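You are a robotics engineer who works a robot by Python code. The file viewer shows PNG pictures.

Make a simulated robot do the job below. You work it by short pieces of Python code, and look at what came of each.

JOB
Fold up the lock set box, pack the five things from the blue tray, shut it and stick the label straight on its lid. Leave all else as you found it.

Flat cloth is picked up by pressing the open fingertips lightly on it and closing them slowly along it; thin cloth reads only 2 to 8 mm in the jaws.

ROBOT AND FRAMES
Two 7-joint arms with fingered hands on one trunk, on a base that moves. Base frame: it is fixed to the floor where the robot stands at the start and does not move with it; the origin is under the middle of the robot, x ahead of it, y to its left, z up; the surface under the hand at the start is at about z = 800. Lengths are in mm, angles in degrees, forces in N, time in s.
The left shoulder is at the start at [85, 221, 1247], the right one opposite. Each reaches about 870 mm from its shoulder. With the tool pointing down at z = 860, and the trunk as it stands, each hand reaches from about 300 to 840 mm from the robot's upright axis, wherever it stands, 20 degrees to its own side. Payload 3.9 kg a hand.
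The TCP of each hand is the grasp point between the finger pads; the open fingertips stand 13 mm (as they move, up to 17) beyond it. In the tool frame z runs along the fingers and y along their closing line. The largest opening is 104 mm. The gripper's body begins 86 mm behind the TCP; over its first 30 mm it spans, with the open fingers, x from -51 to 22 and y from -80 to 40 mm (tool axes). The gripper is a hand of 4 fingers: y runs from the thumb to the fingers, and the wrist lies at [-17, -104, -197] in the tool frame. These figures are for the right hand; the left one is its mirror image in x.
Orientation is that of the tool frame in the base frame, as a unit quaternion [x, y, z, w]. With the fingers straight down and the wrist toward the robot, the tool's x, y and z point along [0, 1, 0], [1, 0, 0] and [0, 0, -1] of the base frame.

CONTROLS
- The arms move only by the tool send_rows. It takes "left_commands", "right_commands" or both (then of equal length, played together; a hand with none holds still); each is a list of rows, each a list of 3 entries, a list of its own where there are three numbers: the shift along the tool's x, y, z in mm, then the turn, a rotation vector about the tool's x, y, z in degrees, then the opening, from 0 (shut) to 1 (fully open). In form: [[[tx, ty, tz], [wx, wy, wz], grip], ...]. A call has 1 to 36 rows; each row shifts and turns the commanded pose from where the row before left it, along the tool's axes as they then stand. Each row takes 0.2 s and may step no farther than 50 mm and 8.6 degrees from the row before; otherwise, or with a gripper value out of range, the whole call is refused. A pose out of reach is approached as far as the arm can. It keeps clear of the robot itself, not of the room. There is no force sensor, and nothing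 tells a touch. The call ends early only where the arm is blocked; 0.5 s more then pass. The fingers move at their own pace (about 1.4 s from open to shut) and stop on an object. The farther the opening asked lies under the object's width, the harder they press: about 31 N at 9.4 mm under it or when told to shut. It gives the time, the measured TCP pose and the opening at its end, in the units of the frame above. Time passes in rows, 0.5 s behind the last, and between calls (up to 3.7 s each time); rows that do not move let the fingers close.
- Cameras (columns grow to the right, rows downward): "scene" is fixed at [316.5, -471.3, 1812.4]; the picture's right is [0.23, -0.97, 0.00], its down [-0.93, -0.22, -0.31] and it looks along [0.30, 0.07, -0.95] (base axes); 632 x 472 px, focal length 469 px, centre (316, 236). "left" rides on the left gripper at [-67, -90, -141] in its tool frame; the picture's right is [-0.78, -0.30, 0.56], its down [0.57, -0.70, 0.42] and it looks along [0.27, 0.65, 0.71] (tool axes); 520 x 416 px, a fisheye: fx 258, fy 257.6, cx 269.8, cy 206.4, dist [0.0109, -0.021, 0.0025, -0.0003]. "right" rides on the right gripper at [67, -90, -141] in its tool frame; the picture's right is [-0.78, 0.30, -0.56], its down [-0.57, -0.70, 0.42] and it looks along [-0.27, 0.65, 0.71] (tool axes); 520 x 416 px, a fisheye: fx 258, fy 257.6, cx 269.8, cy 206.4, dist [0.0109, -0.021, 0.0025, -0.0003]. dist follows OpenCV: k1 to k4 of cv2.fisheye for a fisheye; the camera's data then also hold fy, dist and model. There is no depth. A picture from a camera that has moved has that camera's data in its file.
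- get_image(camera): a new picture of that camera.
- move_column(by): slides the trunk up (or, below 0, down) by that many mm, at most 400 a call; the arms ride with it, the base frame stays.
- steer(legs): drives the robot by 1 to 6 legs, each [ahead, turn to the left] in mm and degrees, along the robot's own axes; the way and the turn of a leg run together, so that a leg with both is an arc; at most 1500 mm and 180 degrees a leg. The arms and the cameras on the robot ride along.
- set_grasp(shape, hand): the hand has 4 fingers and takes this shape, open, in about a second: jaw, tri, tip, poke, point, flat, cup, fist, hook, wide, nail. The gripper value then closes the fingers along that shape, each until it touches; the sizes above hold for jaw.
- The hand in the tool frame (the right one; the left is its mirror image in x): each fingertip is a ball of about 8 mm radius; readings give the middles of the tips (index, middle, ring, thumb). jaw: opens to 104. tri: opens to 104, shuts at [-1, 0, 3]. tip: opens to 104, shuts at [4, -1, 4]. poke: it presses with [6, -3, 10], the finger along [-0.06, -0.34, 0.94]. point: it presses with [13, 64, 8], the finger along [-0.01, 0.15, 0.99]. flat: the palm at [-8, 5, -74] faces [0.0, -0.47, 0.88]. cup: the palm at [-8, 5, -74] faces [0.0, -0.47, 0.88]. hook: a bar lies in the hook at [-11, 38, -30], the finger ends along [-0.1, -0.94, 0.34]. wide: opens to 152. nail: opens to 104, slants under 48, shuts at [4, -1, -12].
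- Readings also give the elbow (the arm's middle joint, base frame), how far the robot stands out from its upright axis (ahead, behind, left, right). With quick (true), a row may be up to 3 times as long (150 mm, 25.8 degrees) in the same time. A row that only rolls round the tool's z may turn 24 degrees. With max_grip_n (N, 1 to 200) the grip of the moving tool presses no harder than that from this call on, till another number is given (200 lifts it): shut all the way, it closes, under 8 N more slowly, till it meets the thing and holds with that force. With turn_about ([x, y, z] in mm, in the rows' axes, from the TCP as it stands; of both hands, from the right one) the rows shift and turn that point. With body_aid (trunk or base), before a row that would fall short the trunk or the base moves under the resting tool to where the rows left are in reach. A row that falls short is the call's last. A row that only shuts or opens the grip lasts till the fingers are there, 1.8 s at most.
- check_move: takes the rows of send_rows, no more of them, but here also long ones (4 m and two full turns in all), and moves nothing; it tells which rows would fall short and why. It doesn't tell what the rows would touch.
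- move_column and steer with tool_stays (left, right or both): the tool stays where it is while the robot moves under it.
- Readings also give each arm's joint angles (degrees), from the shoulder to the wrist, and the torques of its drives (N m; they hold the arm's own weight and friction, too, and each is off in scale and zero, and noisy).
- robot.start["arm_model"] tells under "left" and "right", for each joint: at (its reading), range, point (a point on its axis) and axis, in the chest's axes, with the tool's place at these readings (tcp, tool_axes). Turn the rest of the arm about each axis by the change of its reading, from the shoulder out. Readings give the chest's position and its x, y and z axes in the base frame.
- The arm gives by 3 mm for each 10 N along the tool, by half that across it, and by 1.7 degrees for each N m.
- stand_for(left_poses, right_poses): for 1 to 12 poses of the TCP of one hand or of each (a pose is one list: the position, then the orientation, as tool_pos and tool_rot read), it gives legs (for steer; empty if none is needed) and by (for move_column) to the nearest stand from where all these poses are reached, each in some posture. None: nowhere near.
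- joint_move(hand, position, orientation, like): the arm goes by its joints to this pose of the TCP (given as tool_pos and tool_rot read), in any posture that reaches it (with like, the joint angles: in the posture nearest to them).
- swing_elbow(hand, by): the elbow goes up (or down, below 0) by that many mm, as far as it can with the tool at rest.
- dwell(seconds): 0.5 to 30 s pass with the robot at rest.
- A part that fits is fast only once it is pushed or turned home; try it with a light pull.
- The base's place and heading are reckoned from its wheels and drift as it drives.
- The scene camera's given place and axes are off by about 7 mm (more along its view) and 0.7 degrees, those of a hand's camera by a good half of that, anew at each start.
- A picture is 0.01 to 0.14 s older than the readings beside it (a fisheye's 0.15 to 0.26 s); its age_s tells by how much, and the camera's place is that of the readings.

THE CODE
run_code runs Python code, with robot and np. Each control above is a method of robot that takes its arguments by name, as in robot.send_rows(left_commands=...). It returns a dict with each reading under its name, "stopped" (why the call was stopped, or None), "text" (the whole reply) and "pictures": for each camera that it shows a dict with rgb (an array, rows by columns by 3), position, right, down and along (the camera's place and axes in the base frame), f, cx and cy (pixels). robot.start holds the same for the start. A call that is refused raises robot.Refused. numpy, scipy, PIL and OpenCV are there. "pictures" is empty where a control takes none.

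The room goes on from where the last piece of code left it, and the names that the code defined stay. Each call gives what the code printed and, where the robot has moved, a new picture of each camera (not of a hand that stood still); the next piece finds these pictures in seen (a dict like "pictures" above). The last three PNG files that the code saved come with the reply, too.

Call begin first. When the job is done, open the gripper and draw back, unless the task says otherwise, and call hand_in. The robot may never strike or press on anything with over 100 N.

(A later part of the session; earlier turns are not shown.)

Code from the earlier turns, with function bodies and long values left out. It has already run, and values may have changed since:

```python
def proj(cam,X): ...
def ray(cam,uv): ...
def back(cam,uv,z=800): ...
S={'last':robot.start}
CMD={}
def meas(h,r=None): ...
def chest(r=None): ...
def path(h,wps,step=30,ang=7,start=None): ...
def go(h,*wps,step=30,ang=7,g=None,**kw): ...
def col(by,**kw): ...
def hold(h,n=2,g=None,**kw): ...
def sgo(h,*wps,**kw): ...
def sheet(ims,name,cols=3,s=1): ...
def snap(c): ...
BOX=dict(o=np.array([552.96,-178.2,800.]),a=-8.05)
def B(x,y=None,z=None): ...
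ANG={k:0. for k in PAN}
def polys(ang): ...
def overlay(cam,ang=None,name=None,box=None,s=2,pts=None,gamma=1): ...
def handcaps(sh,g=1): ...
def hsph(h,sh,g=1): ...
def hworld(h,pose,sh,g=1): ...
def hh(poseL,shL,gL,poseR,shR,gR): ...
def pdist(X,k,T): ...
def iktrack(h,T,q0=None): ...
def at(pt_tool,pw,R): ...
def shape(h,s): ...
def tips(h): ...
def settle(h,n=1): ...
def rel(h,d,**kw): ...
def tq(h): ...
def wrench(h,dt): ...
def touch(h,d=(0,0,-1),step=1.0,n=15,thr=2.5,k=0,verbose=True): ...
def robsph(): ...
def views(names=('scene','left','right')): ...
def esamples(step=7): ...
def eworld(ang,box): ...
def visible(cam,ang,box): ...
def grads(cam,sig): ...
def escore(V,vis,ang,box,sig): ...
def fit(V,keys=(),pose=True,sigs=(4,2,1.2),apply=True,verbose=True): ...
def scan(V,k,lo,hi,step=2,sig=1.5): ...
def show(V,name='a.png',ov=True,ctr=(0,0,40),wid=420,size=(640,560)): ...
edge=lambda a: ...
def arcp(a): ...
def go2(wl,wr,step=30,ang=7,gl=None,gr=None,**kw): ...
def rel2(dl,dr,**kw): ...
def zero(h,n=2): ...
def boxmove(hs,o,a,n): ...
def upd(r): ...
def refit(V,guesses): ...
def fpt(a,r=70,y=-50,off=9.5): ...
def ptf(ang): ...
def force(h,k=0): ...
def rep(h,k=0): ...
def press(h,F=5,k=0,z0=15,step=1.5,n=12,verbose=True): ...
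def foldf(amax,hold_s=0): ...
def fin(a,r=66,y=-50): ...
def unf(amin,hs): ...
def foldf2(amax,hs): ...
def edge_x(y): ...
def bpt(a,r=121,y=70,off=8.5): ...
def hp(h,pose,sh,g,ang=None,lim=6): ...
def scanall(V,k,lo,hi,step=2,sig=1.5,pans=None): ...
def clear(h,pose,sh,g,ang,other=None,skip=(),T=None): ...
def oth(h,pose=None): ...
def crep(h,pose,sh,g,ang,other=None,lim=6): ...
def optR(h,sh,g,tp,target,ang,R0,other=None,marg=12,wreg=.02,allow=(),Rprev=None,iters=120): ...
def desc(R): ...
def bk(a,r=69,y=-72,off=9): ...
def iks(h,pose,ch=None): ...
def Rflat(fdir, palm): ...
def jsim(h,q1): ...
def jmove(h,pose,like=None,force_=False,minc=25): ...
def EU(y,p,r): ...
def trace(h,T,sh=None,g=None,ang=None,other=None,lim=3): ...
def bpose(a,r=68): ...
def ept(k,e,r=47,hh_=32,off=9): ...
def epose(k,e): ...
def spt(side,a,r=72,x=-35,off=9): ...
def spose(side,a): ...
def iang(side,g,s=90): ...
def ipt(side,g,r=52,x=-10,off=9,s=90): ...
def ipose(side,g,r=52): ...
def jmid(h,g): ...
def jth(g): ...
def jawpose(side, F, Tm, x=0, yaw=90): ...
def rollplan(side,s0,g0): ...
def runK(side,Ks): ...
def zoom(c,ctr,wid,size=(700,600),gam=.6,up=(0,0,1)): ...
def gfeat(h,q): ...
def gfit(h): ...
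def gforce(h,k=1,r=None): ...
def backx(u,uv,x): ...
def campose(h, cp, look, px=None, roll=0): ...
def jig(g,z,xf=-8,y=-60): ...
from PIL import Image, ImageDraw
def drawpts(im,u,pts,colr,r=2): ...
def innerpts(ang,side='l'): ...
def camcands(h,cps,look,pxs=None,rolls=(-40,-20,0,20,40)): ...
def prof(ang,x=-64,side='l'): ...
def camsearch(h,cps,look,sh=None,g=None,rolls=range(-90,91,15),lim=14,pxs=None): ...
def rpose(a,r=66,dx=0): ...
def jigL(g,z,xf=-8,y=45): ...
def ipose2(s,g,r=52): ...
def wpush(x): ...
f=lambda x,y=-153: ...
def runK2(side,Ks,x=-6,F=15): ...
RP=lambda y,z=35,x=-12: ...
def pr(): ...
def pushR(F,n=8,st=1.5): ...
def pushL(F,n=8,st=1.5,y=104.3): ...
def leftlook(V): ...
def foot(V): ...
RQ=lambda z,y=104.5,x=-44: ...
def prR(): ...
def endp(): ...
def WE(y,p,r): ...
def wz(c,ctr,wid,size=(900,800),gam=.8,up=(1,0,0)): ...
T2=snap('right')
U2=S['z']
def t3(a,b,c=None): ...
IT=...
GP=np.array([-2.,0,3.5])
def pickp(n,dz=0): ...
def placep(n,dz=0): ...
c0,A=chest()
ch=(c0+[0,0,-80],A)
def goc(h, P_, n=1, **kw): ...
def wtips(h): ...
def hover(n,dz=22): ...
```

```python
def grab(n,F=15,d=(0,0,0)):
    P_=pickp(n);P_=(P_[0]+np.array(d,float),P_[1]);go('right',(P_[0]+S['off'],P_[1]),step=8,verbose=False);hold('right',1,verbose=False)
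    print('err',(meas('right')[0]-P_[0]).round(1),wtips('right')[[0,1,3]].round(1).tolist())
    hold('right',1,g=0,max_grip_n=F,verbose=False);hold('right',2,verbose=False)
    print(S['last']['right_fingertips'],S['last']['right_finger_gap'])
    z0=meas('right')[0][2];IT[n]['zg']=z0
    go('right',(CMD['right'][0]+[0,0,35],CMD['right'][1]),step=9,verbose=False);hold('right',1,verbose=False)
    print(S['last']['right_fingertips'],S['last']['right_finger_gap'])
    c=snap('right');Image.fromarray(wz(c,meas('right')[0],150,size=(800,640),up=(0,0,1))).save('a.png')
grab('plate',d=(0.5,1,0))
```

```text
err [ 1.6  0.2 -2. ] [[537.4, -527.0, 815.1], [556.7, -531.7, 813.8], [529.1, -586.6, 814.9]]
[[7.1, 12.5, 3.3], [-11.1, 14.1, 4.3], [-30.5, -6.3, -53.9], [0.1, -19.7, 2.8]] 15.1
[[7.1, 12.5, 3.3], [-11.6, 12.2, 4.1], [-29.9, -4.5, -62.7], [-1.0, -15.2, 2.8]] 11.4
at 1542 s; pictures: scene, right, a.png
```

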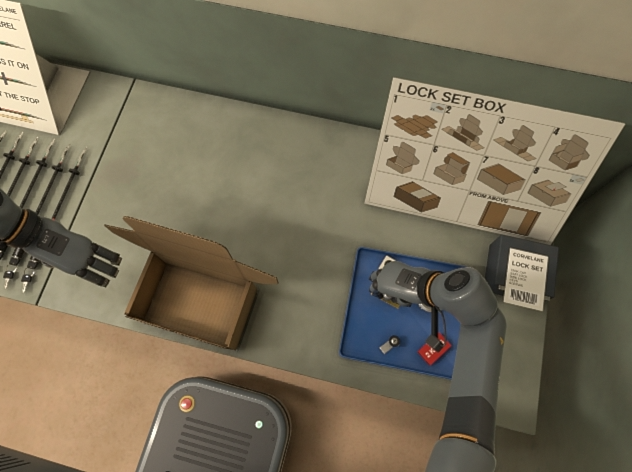

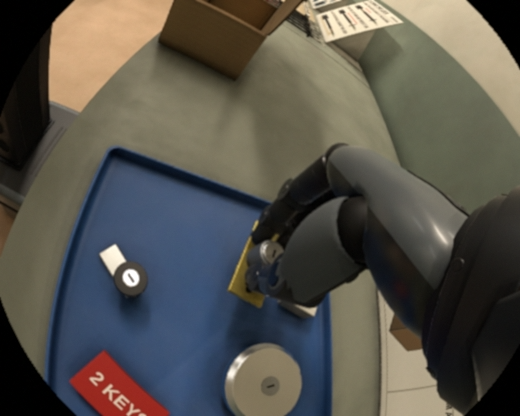

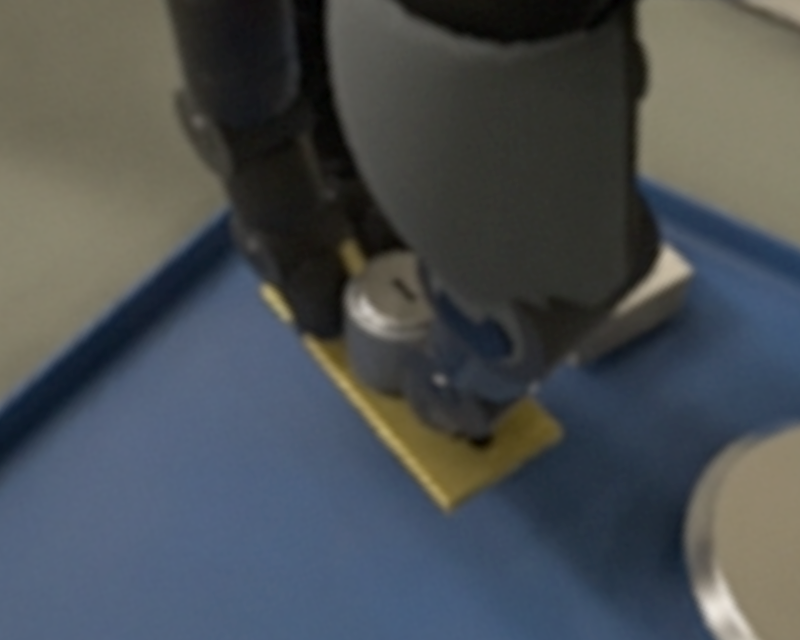

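```python
def carry(n,dz=32):
    d=IT[n]
    V=views();fit(V,keys=('b','f'),sigs=(2,1.2))
    up=(np.r_[CMD['right'][0][:2],935.],CMD['right'][1])
    P1=placep(n,118);mid_=(np.array([P1[0][0]-5,-330,935.]),P1[1])
    w=[up,mid_,P1,placep(n,dz+12)];T=path('right',w);print(trace('right',T,g=d['w']/104),iktrack('right',T)[:3])
    r=sgo('right',*w,step=25,verbose=False);print('err',goc('right',placep(n,dz)))
    print(S['last']['right_fingertips'],S['last']['right_finger_gap'])
    V=views();show(V,'a.png',ctr=(0,0,30),wid=300,ov=False);S['V']=V
def putdown(n,extra=0.5,dg=11):
    d=IT[n];P_=placep(n);zt=d['zg']-0.5+d['dz']+extra;P_=(np.r_[P_[0][:2],zt],P_[1])
    go('right',(P_[0]+S['off']+[0,0,5],P_[1]),step=8,verbose=False);zero('right',1)
    for i in range(6):
        e=meas('right')[0][2]-zt
        F_=force('right',0)[2]
        print(round(e,1),round(F_,1),end=' | ')
        if e<0 or F_>3.5: break
        rel('right',[0,0,-min(max(e,1),2)],verbose=False)
    gap=(S['last']['right_fingertips'][0][1]-S['last']['right_fingertips'][3][1])-15.5
    g=(max(gap,d['w'])+dg)/105.5
    hold('right',1,g=g,verbose=False);hold('right',1,verbose=False);print(S['last']['right_fingertips'])
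    go('right',(CMD['right'][0]+[0,0,30],CMD['right'][1]),step=10,verbose=False);go('right',placep(n,122),verbose=False)
    go('right',(np.array([CMD['right'][0][0]-5,-330,945.]),CMD['right'][1]),verbose=False)
    V=views();show(V,'a.png',ctr=(0,0,10),wid=280,ov=False);S['V']=V
carry('plate')
```

```text
fit [ 433.7  -170.75  800.  ] -3.44 {'b': 87.9, 'f': 88.3} score 0.73
{} (np.float64(0.0), 31, [22, 46, -57, 101, -107, 47, 130])
err [ 1.5 -0.6 -0.2]
[[7.8, 12.4, 3.0], [-11.6, 12.2, 4.1], [-29.9, -3.6, -63.8], [-1.0, -15.2, 2.8]] 10.9
at 1549 s; pictures: scene, right, a.png
```

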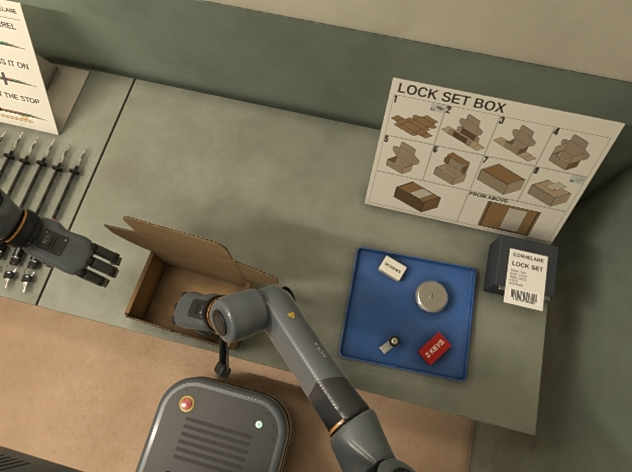

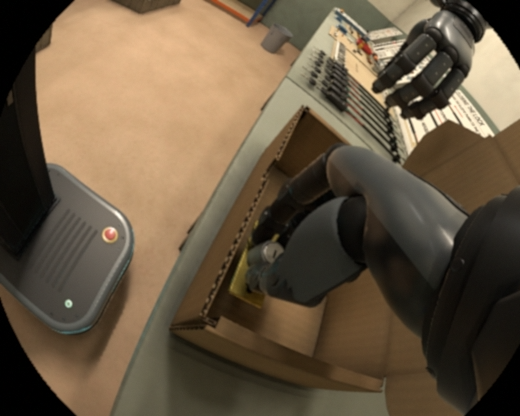

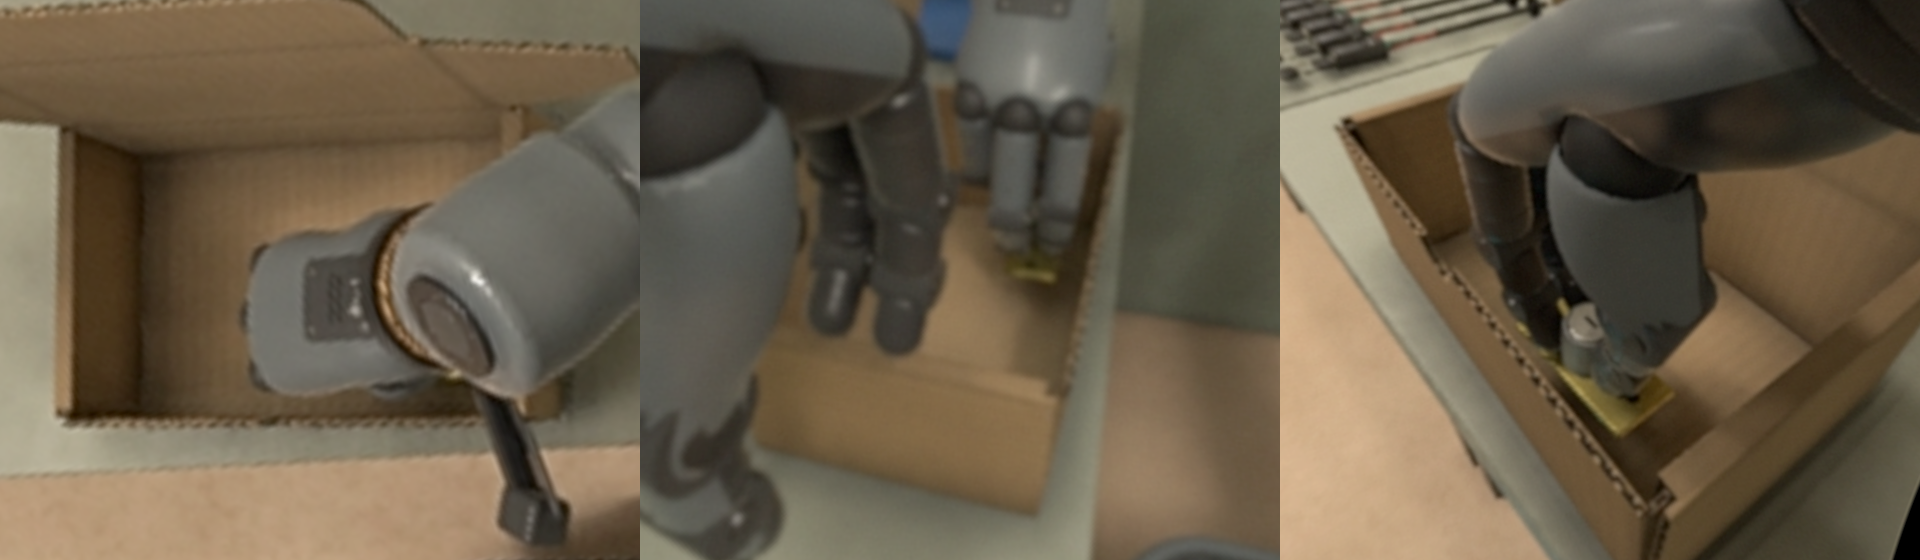

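```python
putdown('plate')
Image.open('a.png').save('b.png')
hover('cam',26)
```

```text
4.0 0.0 | 2.0 0.3 | 0.0 0.7 | -0.4 0.2 | [[8.6, 23.2, 4.7], [-11.2, 22.3, 3.8], [-30.1, -6.8, -54.5], [0.0, -24.9, 3.0]]
{} (np.float64(80.3), 1, [-14, -13, 35, 115, -163, 59, 171])
err [ 0.3  0.8 -1.8]
[38.4, 84.7, -101.2, 112.2, -0.7, -50.1, 134.4]
at 1566 s; pictures: scene, right, b.png, a.png
```

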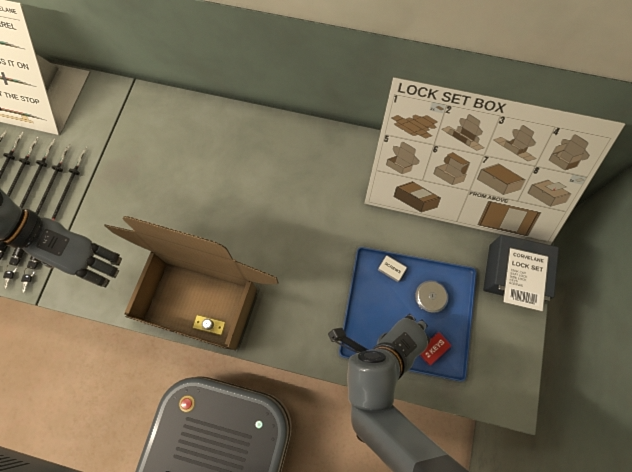

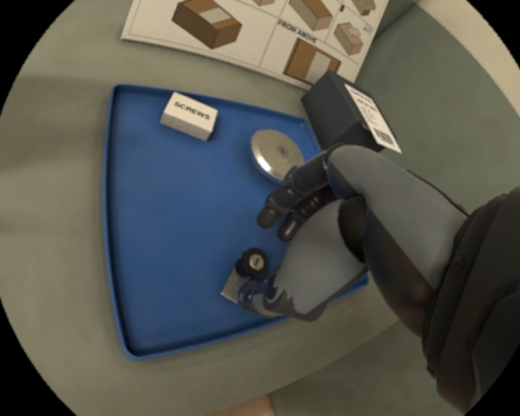

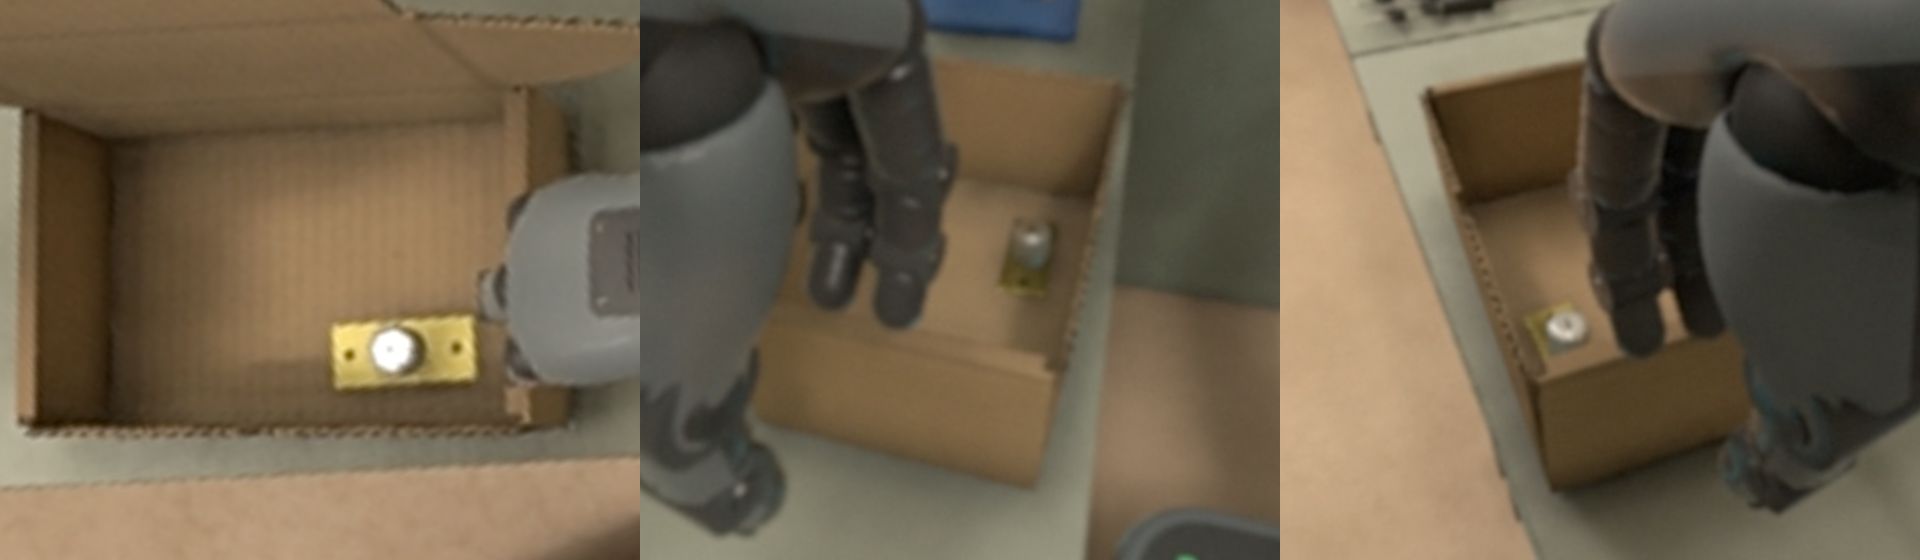

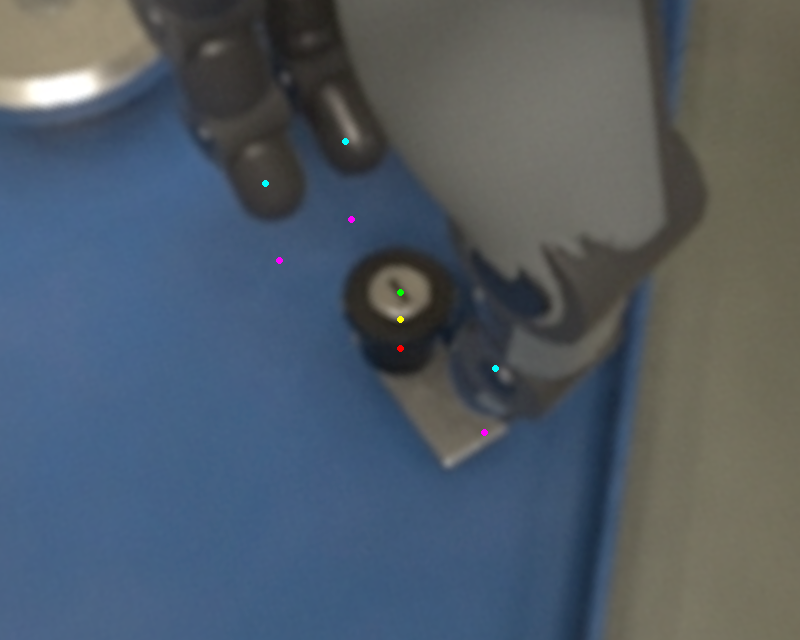

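```python
grab('cam',F=12,d=(0,0,1.5))
```

```text
err [ 0.3  1.1 -0.8] [[483.8, -598.1, 815.7], [472.0, -613.9, 815.2], [429.7, -569.1, 816.2]]
[[7.8, 10.9, 4.0], [-10.3, 12.3, 3.3], [-30.2, -7.5, -61.2], [0.0, -14.2, 1.8]] 10.7
[[7.8, 10.9, 4.0], [-10.3, 12.3, 3.3], [-30.4, -4.6, -63.8], [0.0, -14.2, 1.8]] 10.4
at 1572 s; pictures: scene, right, a.png
```

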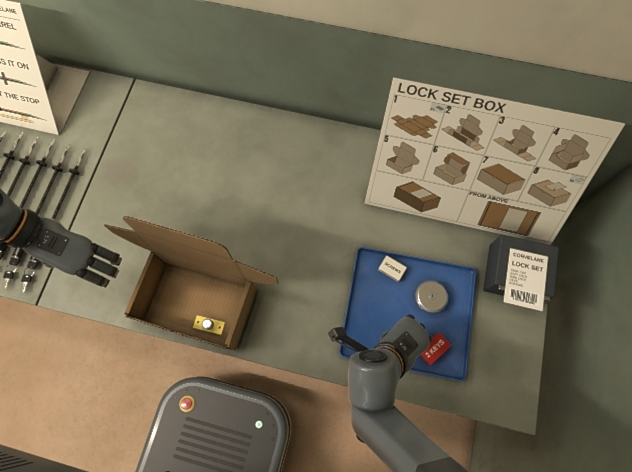

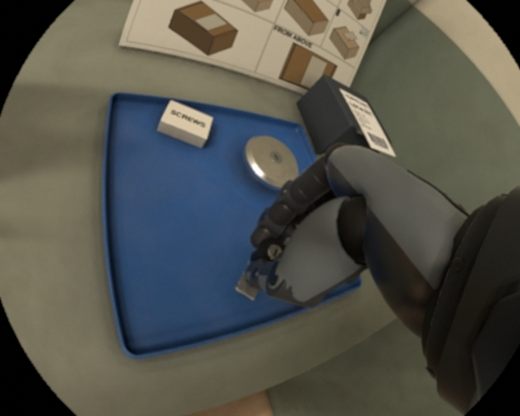

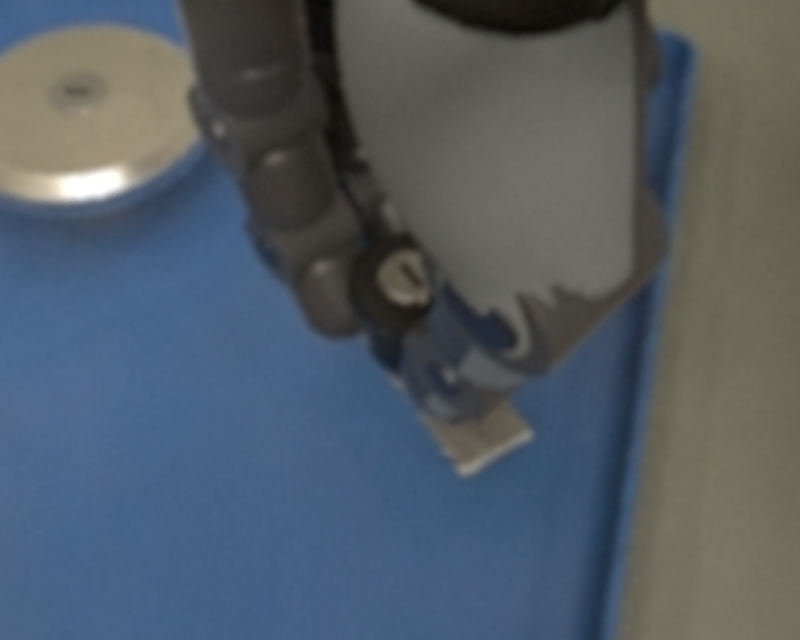

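```python
IT['cam']['w']=22
carry('cam')
```

```text
fit [ 433.05 -171.    800.  ] -3.72 {'b': 87.9, 'f': 88.2} score 0.73
{} (np.float64(0.0), 1, [66, 40, -111, 112, 32, -21, 30])
err [-0.7 -0.7 -1.2]
[[7.8, 10.9, 4.0], [-10.3, 12.3, 3.3], [-30.4, -4.6, -63.8], [0.4, -14.1, 1.8]] 10.9
at 1580 s; pictures: scene, right, a.png
```

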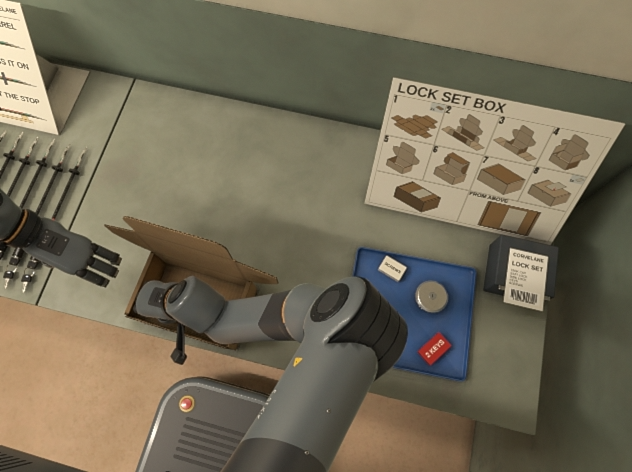

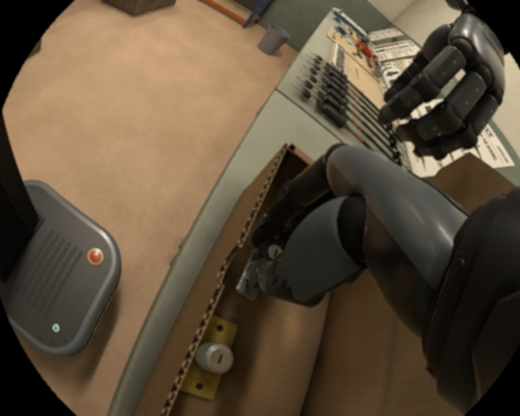

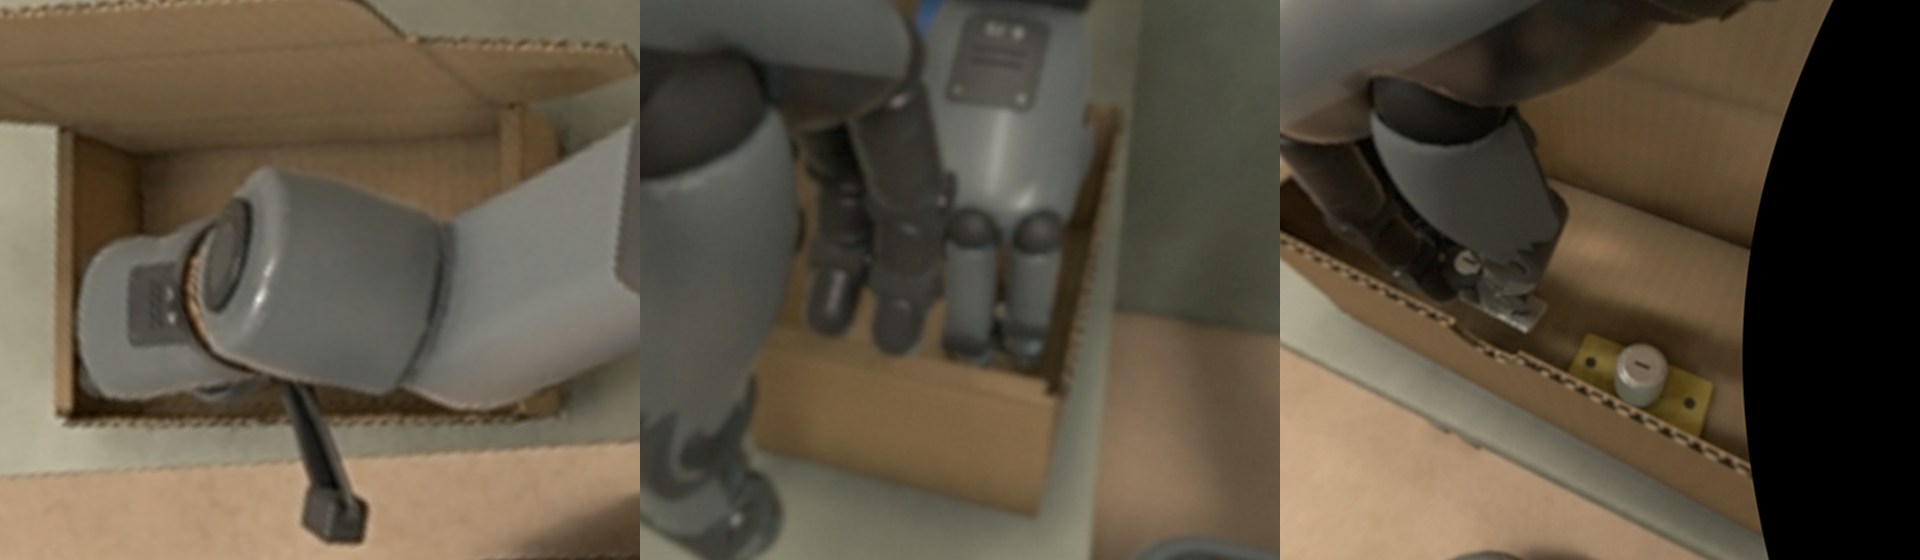

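```python
putdown('cam',extra=0.3)
Image.open('a.png').save('b.png')
hover('cap',26)
```

```text
3.0 0.0 | 0.7 1.5 | -0.1 1.8 | [[9.2, 24.2, 4.1], [-11.0, 23.6, 4.0], [-30.3, -6.6, -53.5], [-0.6, -24.6, 2.3]]
{} (np.float64(0.0), 12, [41, 74, -90, 59, -10, 42, 57])
err [-0.1 -1.   0.8]
[52.8, 71.6, -113.3, 60.3, 12.0, 40.6, 45.2]
at 1595 s; pictures: scene, right, b.png, a.png
```

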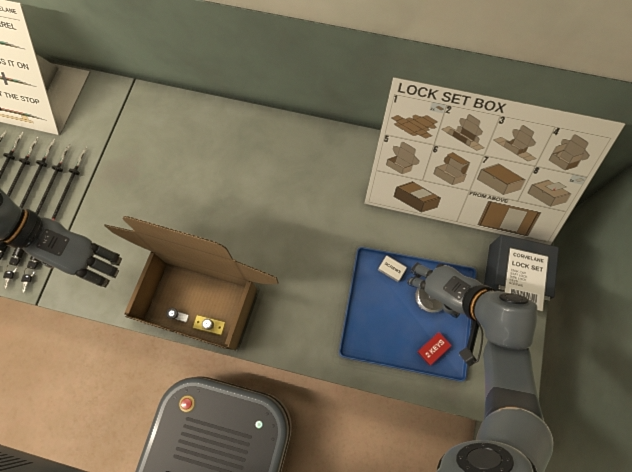

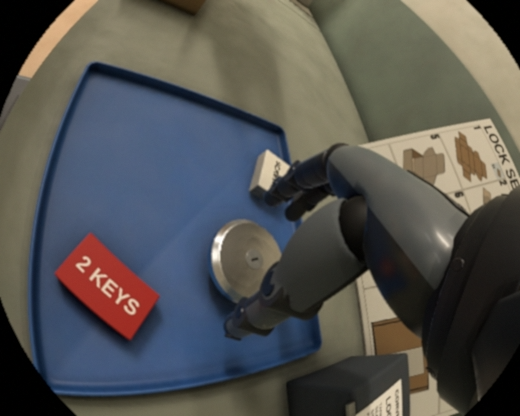

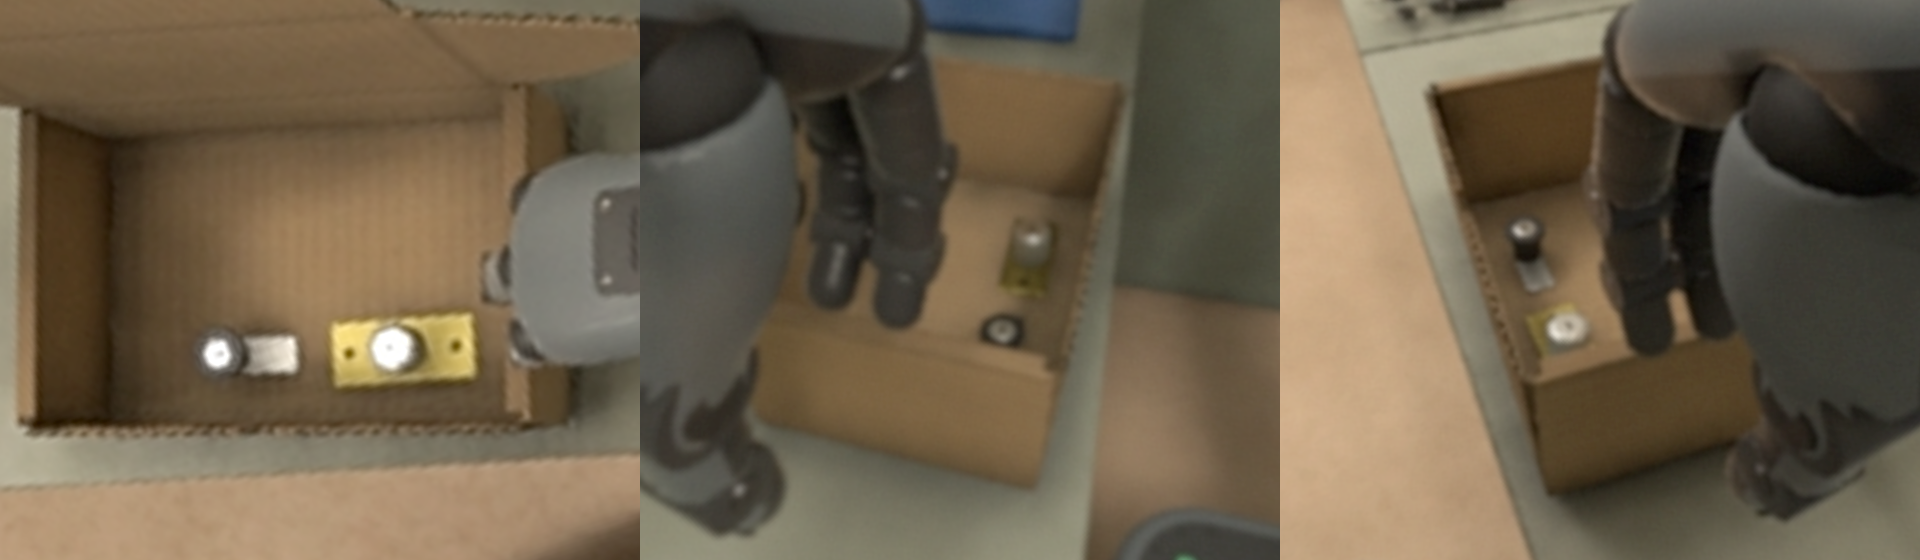

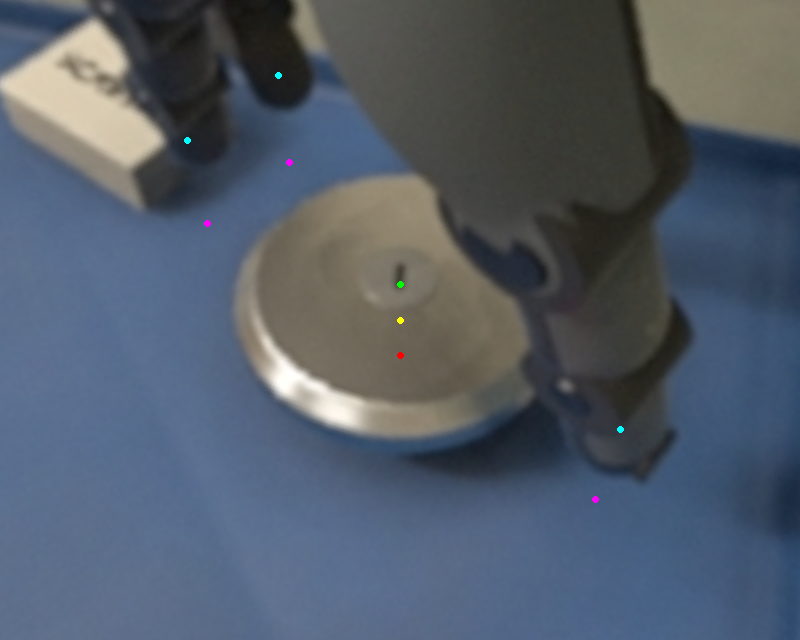

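```python
grab('cap',F=20,d=(0.5,1,1.0))
```

```text
err [-0.4 -1.3 -0.2] [[576.0, -597.7, 815.1], [597.6, -609.7, 818.4], [534.1, -696.6, 817.5]]
[[6.7, 8.3, 2.3], [-11.0, 7.0, -0.7], [-29.8, -3.9, -64.9], [0.6, -3.3, -1.1]] 11.1
[[6.7, 5.2, 4.0], [-11.1, 1.4, 1.6], [-30.5, -5.9, -62.3], [-0.8, -2.5, 0.8]] 0.1
at 1602 s; pictures: scene, right, a.png
```

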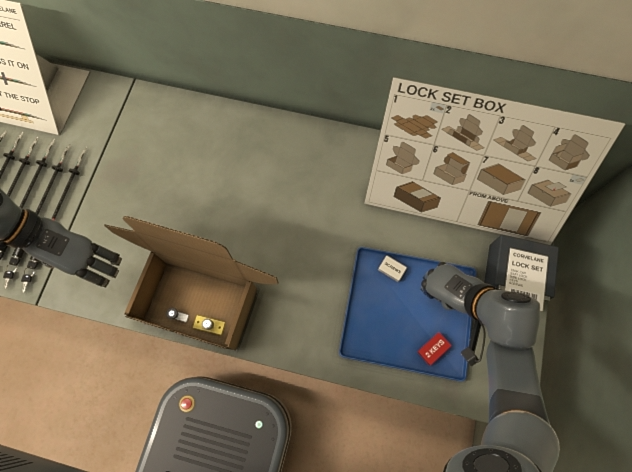

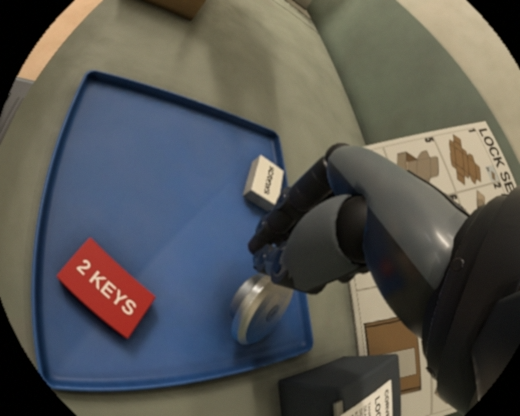

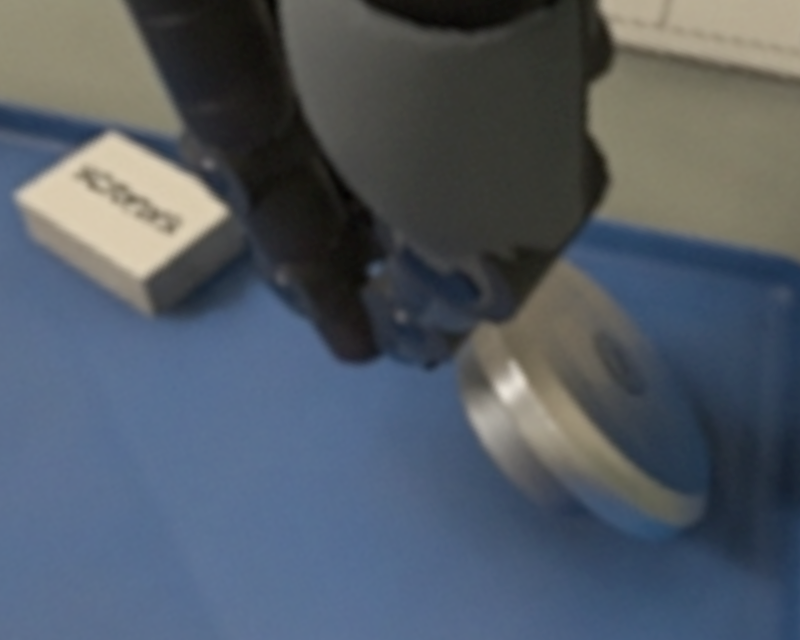

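```python
go('right',(CMD['right'][0]+[-20,20,40],CMD['right'][1]),verbose=False)
upd(robot.dwell(seconds=3))
c=snap('right');cs=snap('scene')
sheet([wz(c,(575,-675,815),170,size=(800,640),up=(0,0,1)),wz(cs,(575,-675,815),200,size=(800,640))],'a.png',cols=2)
```

```text
at 1606 s; pictures: scene, right, a.png
```

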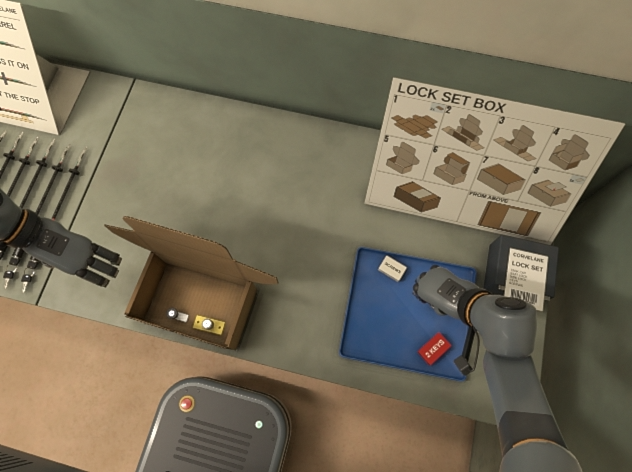

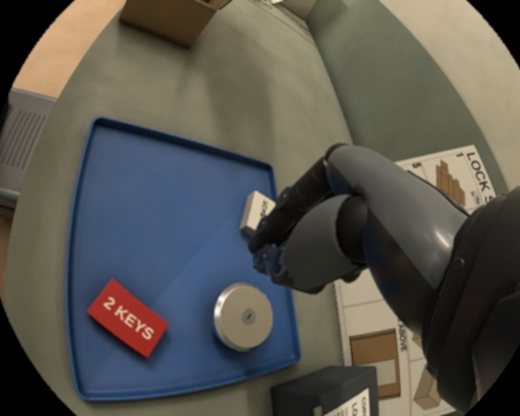

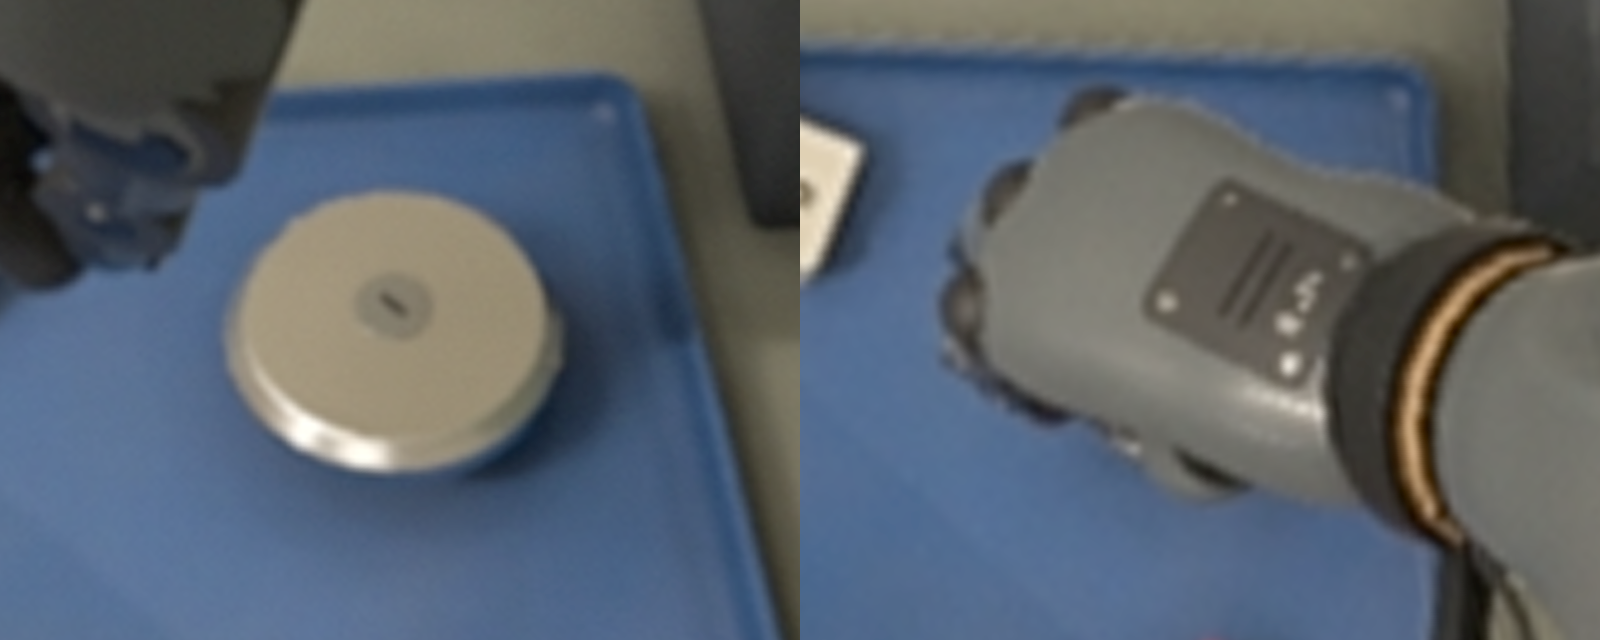

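```python
cc=np.array([562.6,-649.9]);cp=U2['position'];dn=(cp[:2]-cc)/np.linalg.norm(cp[:2]-cc)
def zat(uv,r):
    d=ray(U2,uv);D=np.linalg.norm(cp[:2]-cc)-r;t=D/np.linalg.norm(d[:2]);return round(cp[2]+t*d[2],1)
print('width',np.linalg.norm(back(U2,(601,270),820)-back(U2,(845,270),820)),'neck',np.linalg.norm(back(U2,(640,328),804)-back(U2,(805,328),804)))
print('bevel top',zat((722,283),28.5),'bevel bottom',zat((722,306),33.5),'band bottom',zat((722,329),33.5),'neck bottom',zat((722,352),23))
im=wz(T2,(562.6,-649.9,816),95,size=(900,560),gam=.55,up=(0,0,1));u=S['z'];I=Image.fromarray(im);dr=ImageDraw.Draw(I)
for z,r,cl in((803,23,(255,0,0)),(815,33.5,(0,255,0)),(820,33.5,(255,255,0)),(825,29,(0,255,255))):
    for t in np.linspace(0,2*np.pi,40):
        q=np.array(proj(u,np.r_[cc+r*np.array([np.cos(t),np.sin(t)]),z])).ravel();dr.ellipse([q[0]-1.5,q[1]-1.5,q[0]+1.5,q[1]+1.5],fill=cl)
I.save('a.png')
wz(c,(575,-675,815),170,size=(800,640),up=(0,0,1));print(back(S['z'],(394,303),828.3))
```

```text
width 70.46211358374073 neck 48.289914553521406
bevel top 827.6 bevel bottom 823.4 band bottom 817.0 neck bottom 805.2
[ 570.13 -673.57  828.3 ]
at 1606 s; pictures: a.png
```

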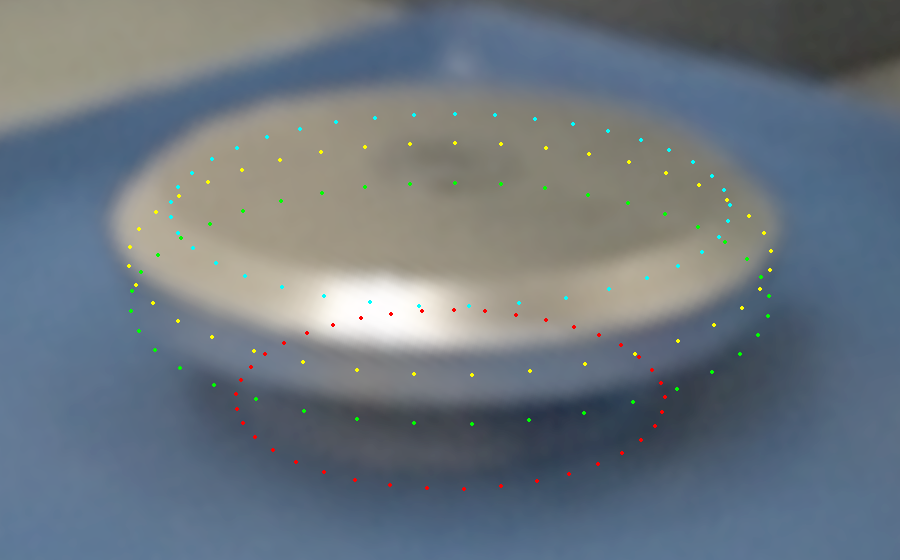

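```python
IT['cap'].update(p=(570.1,-673.6),z=821,roll=-3,pyaw=68,dst=(12,-35),w=69,g=.86,yaw=55)
print(crep('right',placep('cap'),'tri',.75,ANG,None,lim=7),crep('right',pickp('cap'),'tri',.86,ANG,None,lim=10))
hover('cap',24)
```

```text
['palm-lid:5'] ['index-tray:-9', 'middle-tray:-9', 'thumb-tray:-10']
{} (np.float64(0.0), 35, [49, 71, -105, 52, 2, 47, 58])
err [ 0.5 -1.9 -0.8]
[52.4, 66.8, -116.1, 49.0, 14.4, 47.5, 51.9]
at 1610 s; pictures: scene, right, a.png
```

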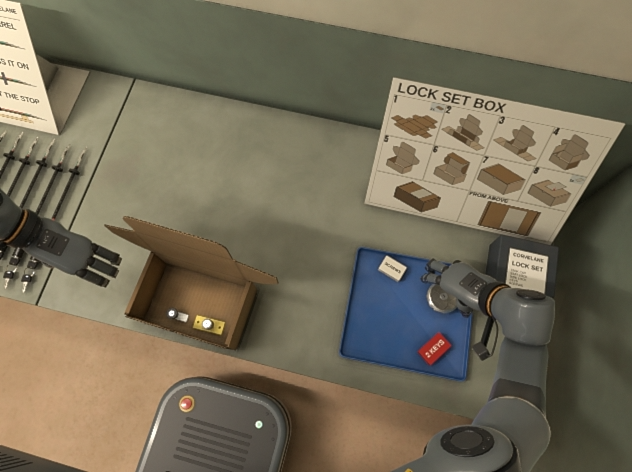

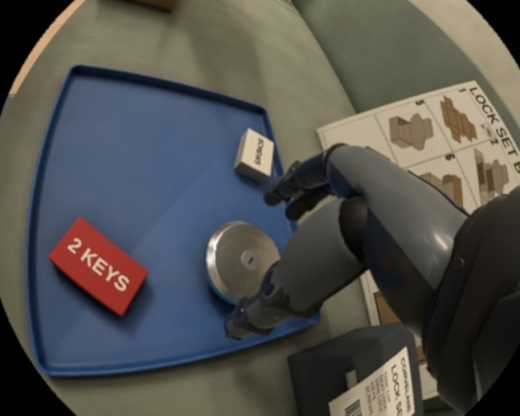

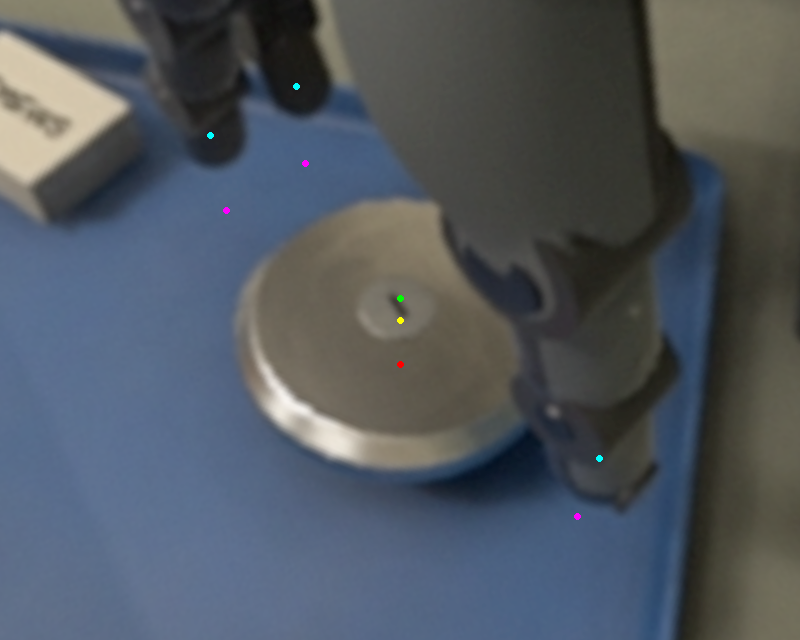

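```python
X=back(S['z'],(397,308),828.5);print(X)
IT['cap']['p']=tuple((X[:2]*.7+np.array(IT['cap']['p'])*.3))
P_=pickp('cap');go('right',(P_[0]+S['off']+[0,0,2],P_[1]),step=8,verbose=False);hold('right',1,verbose=False)
for i in range(3):
    wt=wtips('right')[[0,1,3]];e=meas('right')[0]-P_[0];e[2]=(wt[:2,2].mean()+wt[2,2])/2-821
    print(wt.round(1).tolist(),e.round(1))
    if abs(e[2])<.7 and np.linalg.norm(e[:2])<1.5: break
    go('right',(CMD['right'][0]-e*.8,CMD['right'][1]),verbose=False);hold('right',1,verbose=False)
hold('right',1,g=.55,max_grip_n=7,verbose=False);hold('right',3,verbose=False)
print(S['last']['right_fingertips'],S['last']['right_finger_gap'],wtips('right')[[0,1,3]].round(1).tolist())
c=snap('right');Image.fromarray(wz(c,meas('right')[0],150,size=(800,640),up=(0,0,1))).save('a.png')
```

```text
[ 567.81 -673.67  828.5 ]
[[589.3, -625.0, 820.2], [607.3, -638.0, 821.9], [537.9, -718.1, 821.6]] [ 1.9 -1.7  0.3]
[[588.1, -624.8, 820.9], [606.2, -637.8, 822.6], [536.9, -718.1, 822.3]] [ 0.8 -1.6  1. ]
[[588.6, -623.7, 819.6], [606.7, -636.7, 821.3], [537.4, -717.0, 821.0]] [ 1.3 -0.5 -0.3]
[[9.9, 38.0, 4.7], [-10.5, 37.9, 3.9], [-30.5, -4.5, -63.2], [0.0, -40.0, 2.5]] 62.6 [[581.9, -636.1, 819.1], [598.5, -647.9, 820.9], [545.2, -705.7, 821.6]]
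at 1616 s; pictures: scene, right, a.png
```

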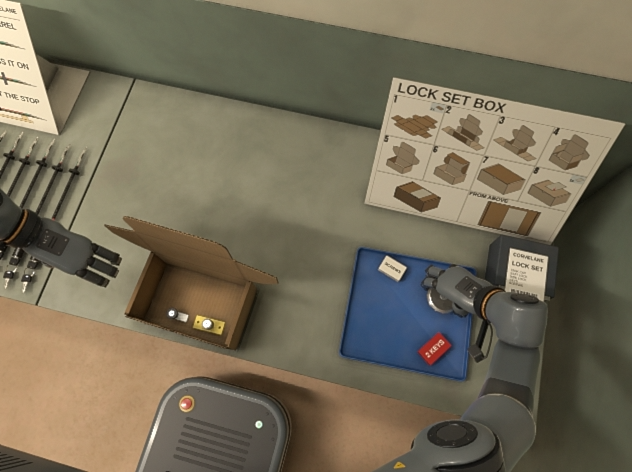

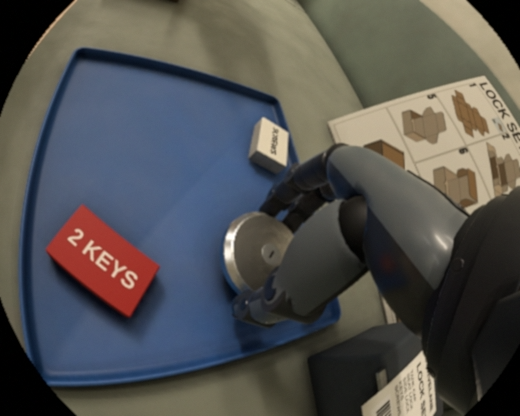

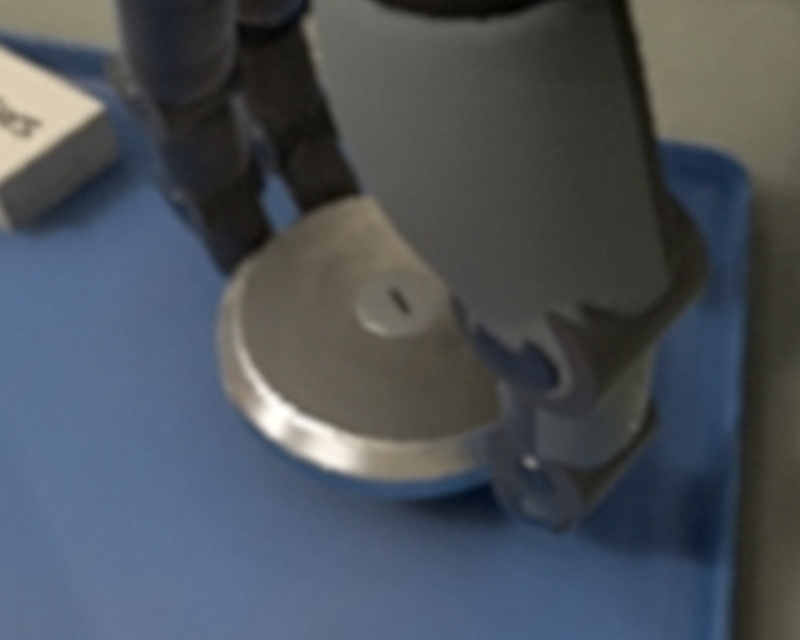

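```python
hold('right',2,g=.55,max_grip_n=11,verbose=False);print(S['last']['right_fingertips'])
IT['cap']['zg']=meas('right')[0][2]
go('right',(CMD['right'][0]+[0,0,12],CMD['right'][1]),step=3,verbose=False);upd(robot.dwell(seconds=3))
print(S['last']['right_fingertips'],S['last']['right_finger_gap'],gforce('right',1).round(1))
c=snap('right');Image.fromarray(wz(c,meas('right')[0],150,size=(800,640),up=(0,0,1))).save('a.png')
```

```text
[[9.6, 37.2, 4.0], [-11.1, 36.8, 3.8], [-29.6, -3.7, -64.5], [0.4, -38.9, 3.1]]
[[9.6, 37.2, 4.0], [-11.1, 36.8, 3.8], [-29.6, -3.7, -64.5], [0.4, -39.8, 3.3]] 60.3 [-2.1 -1.9  1.2]
at 1620 s; pictures: scene, right, a.png
```

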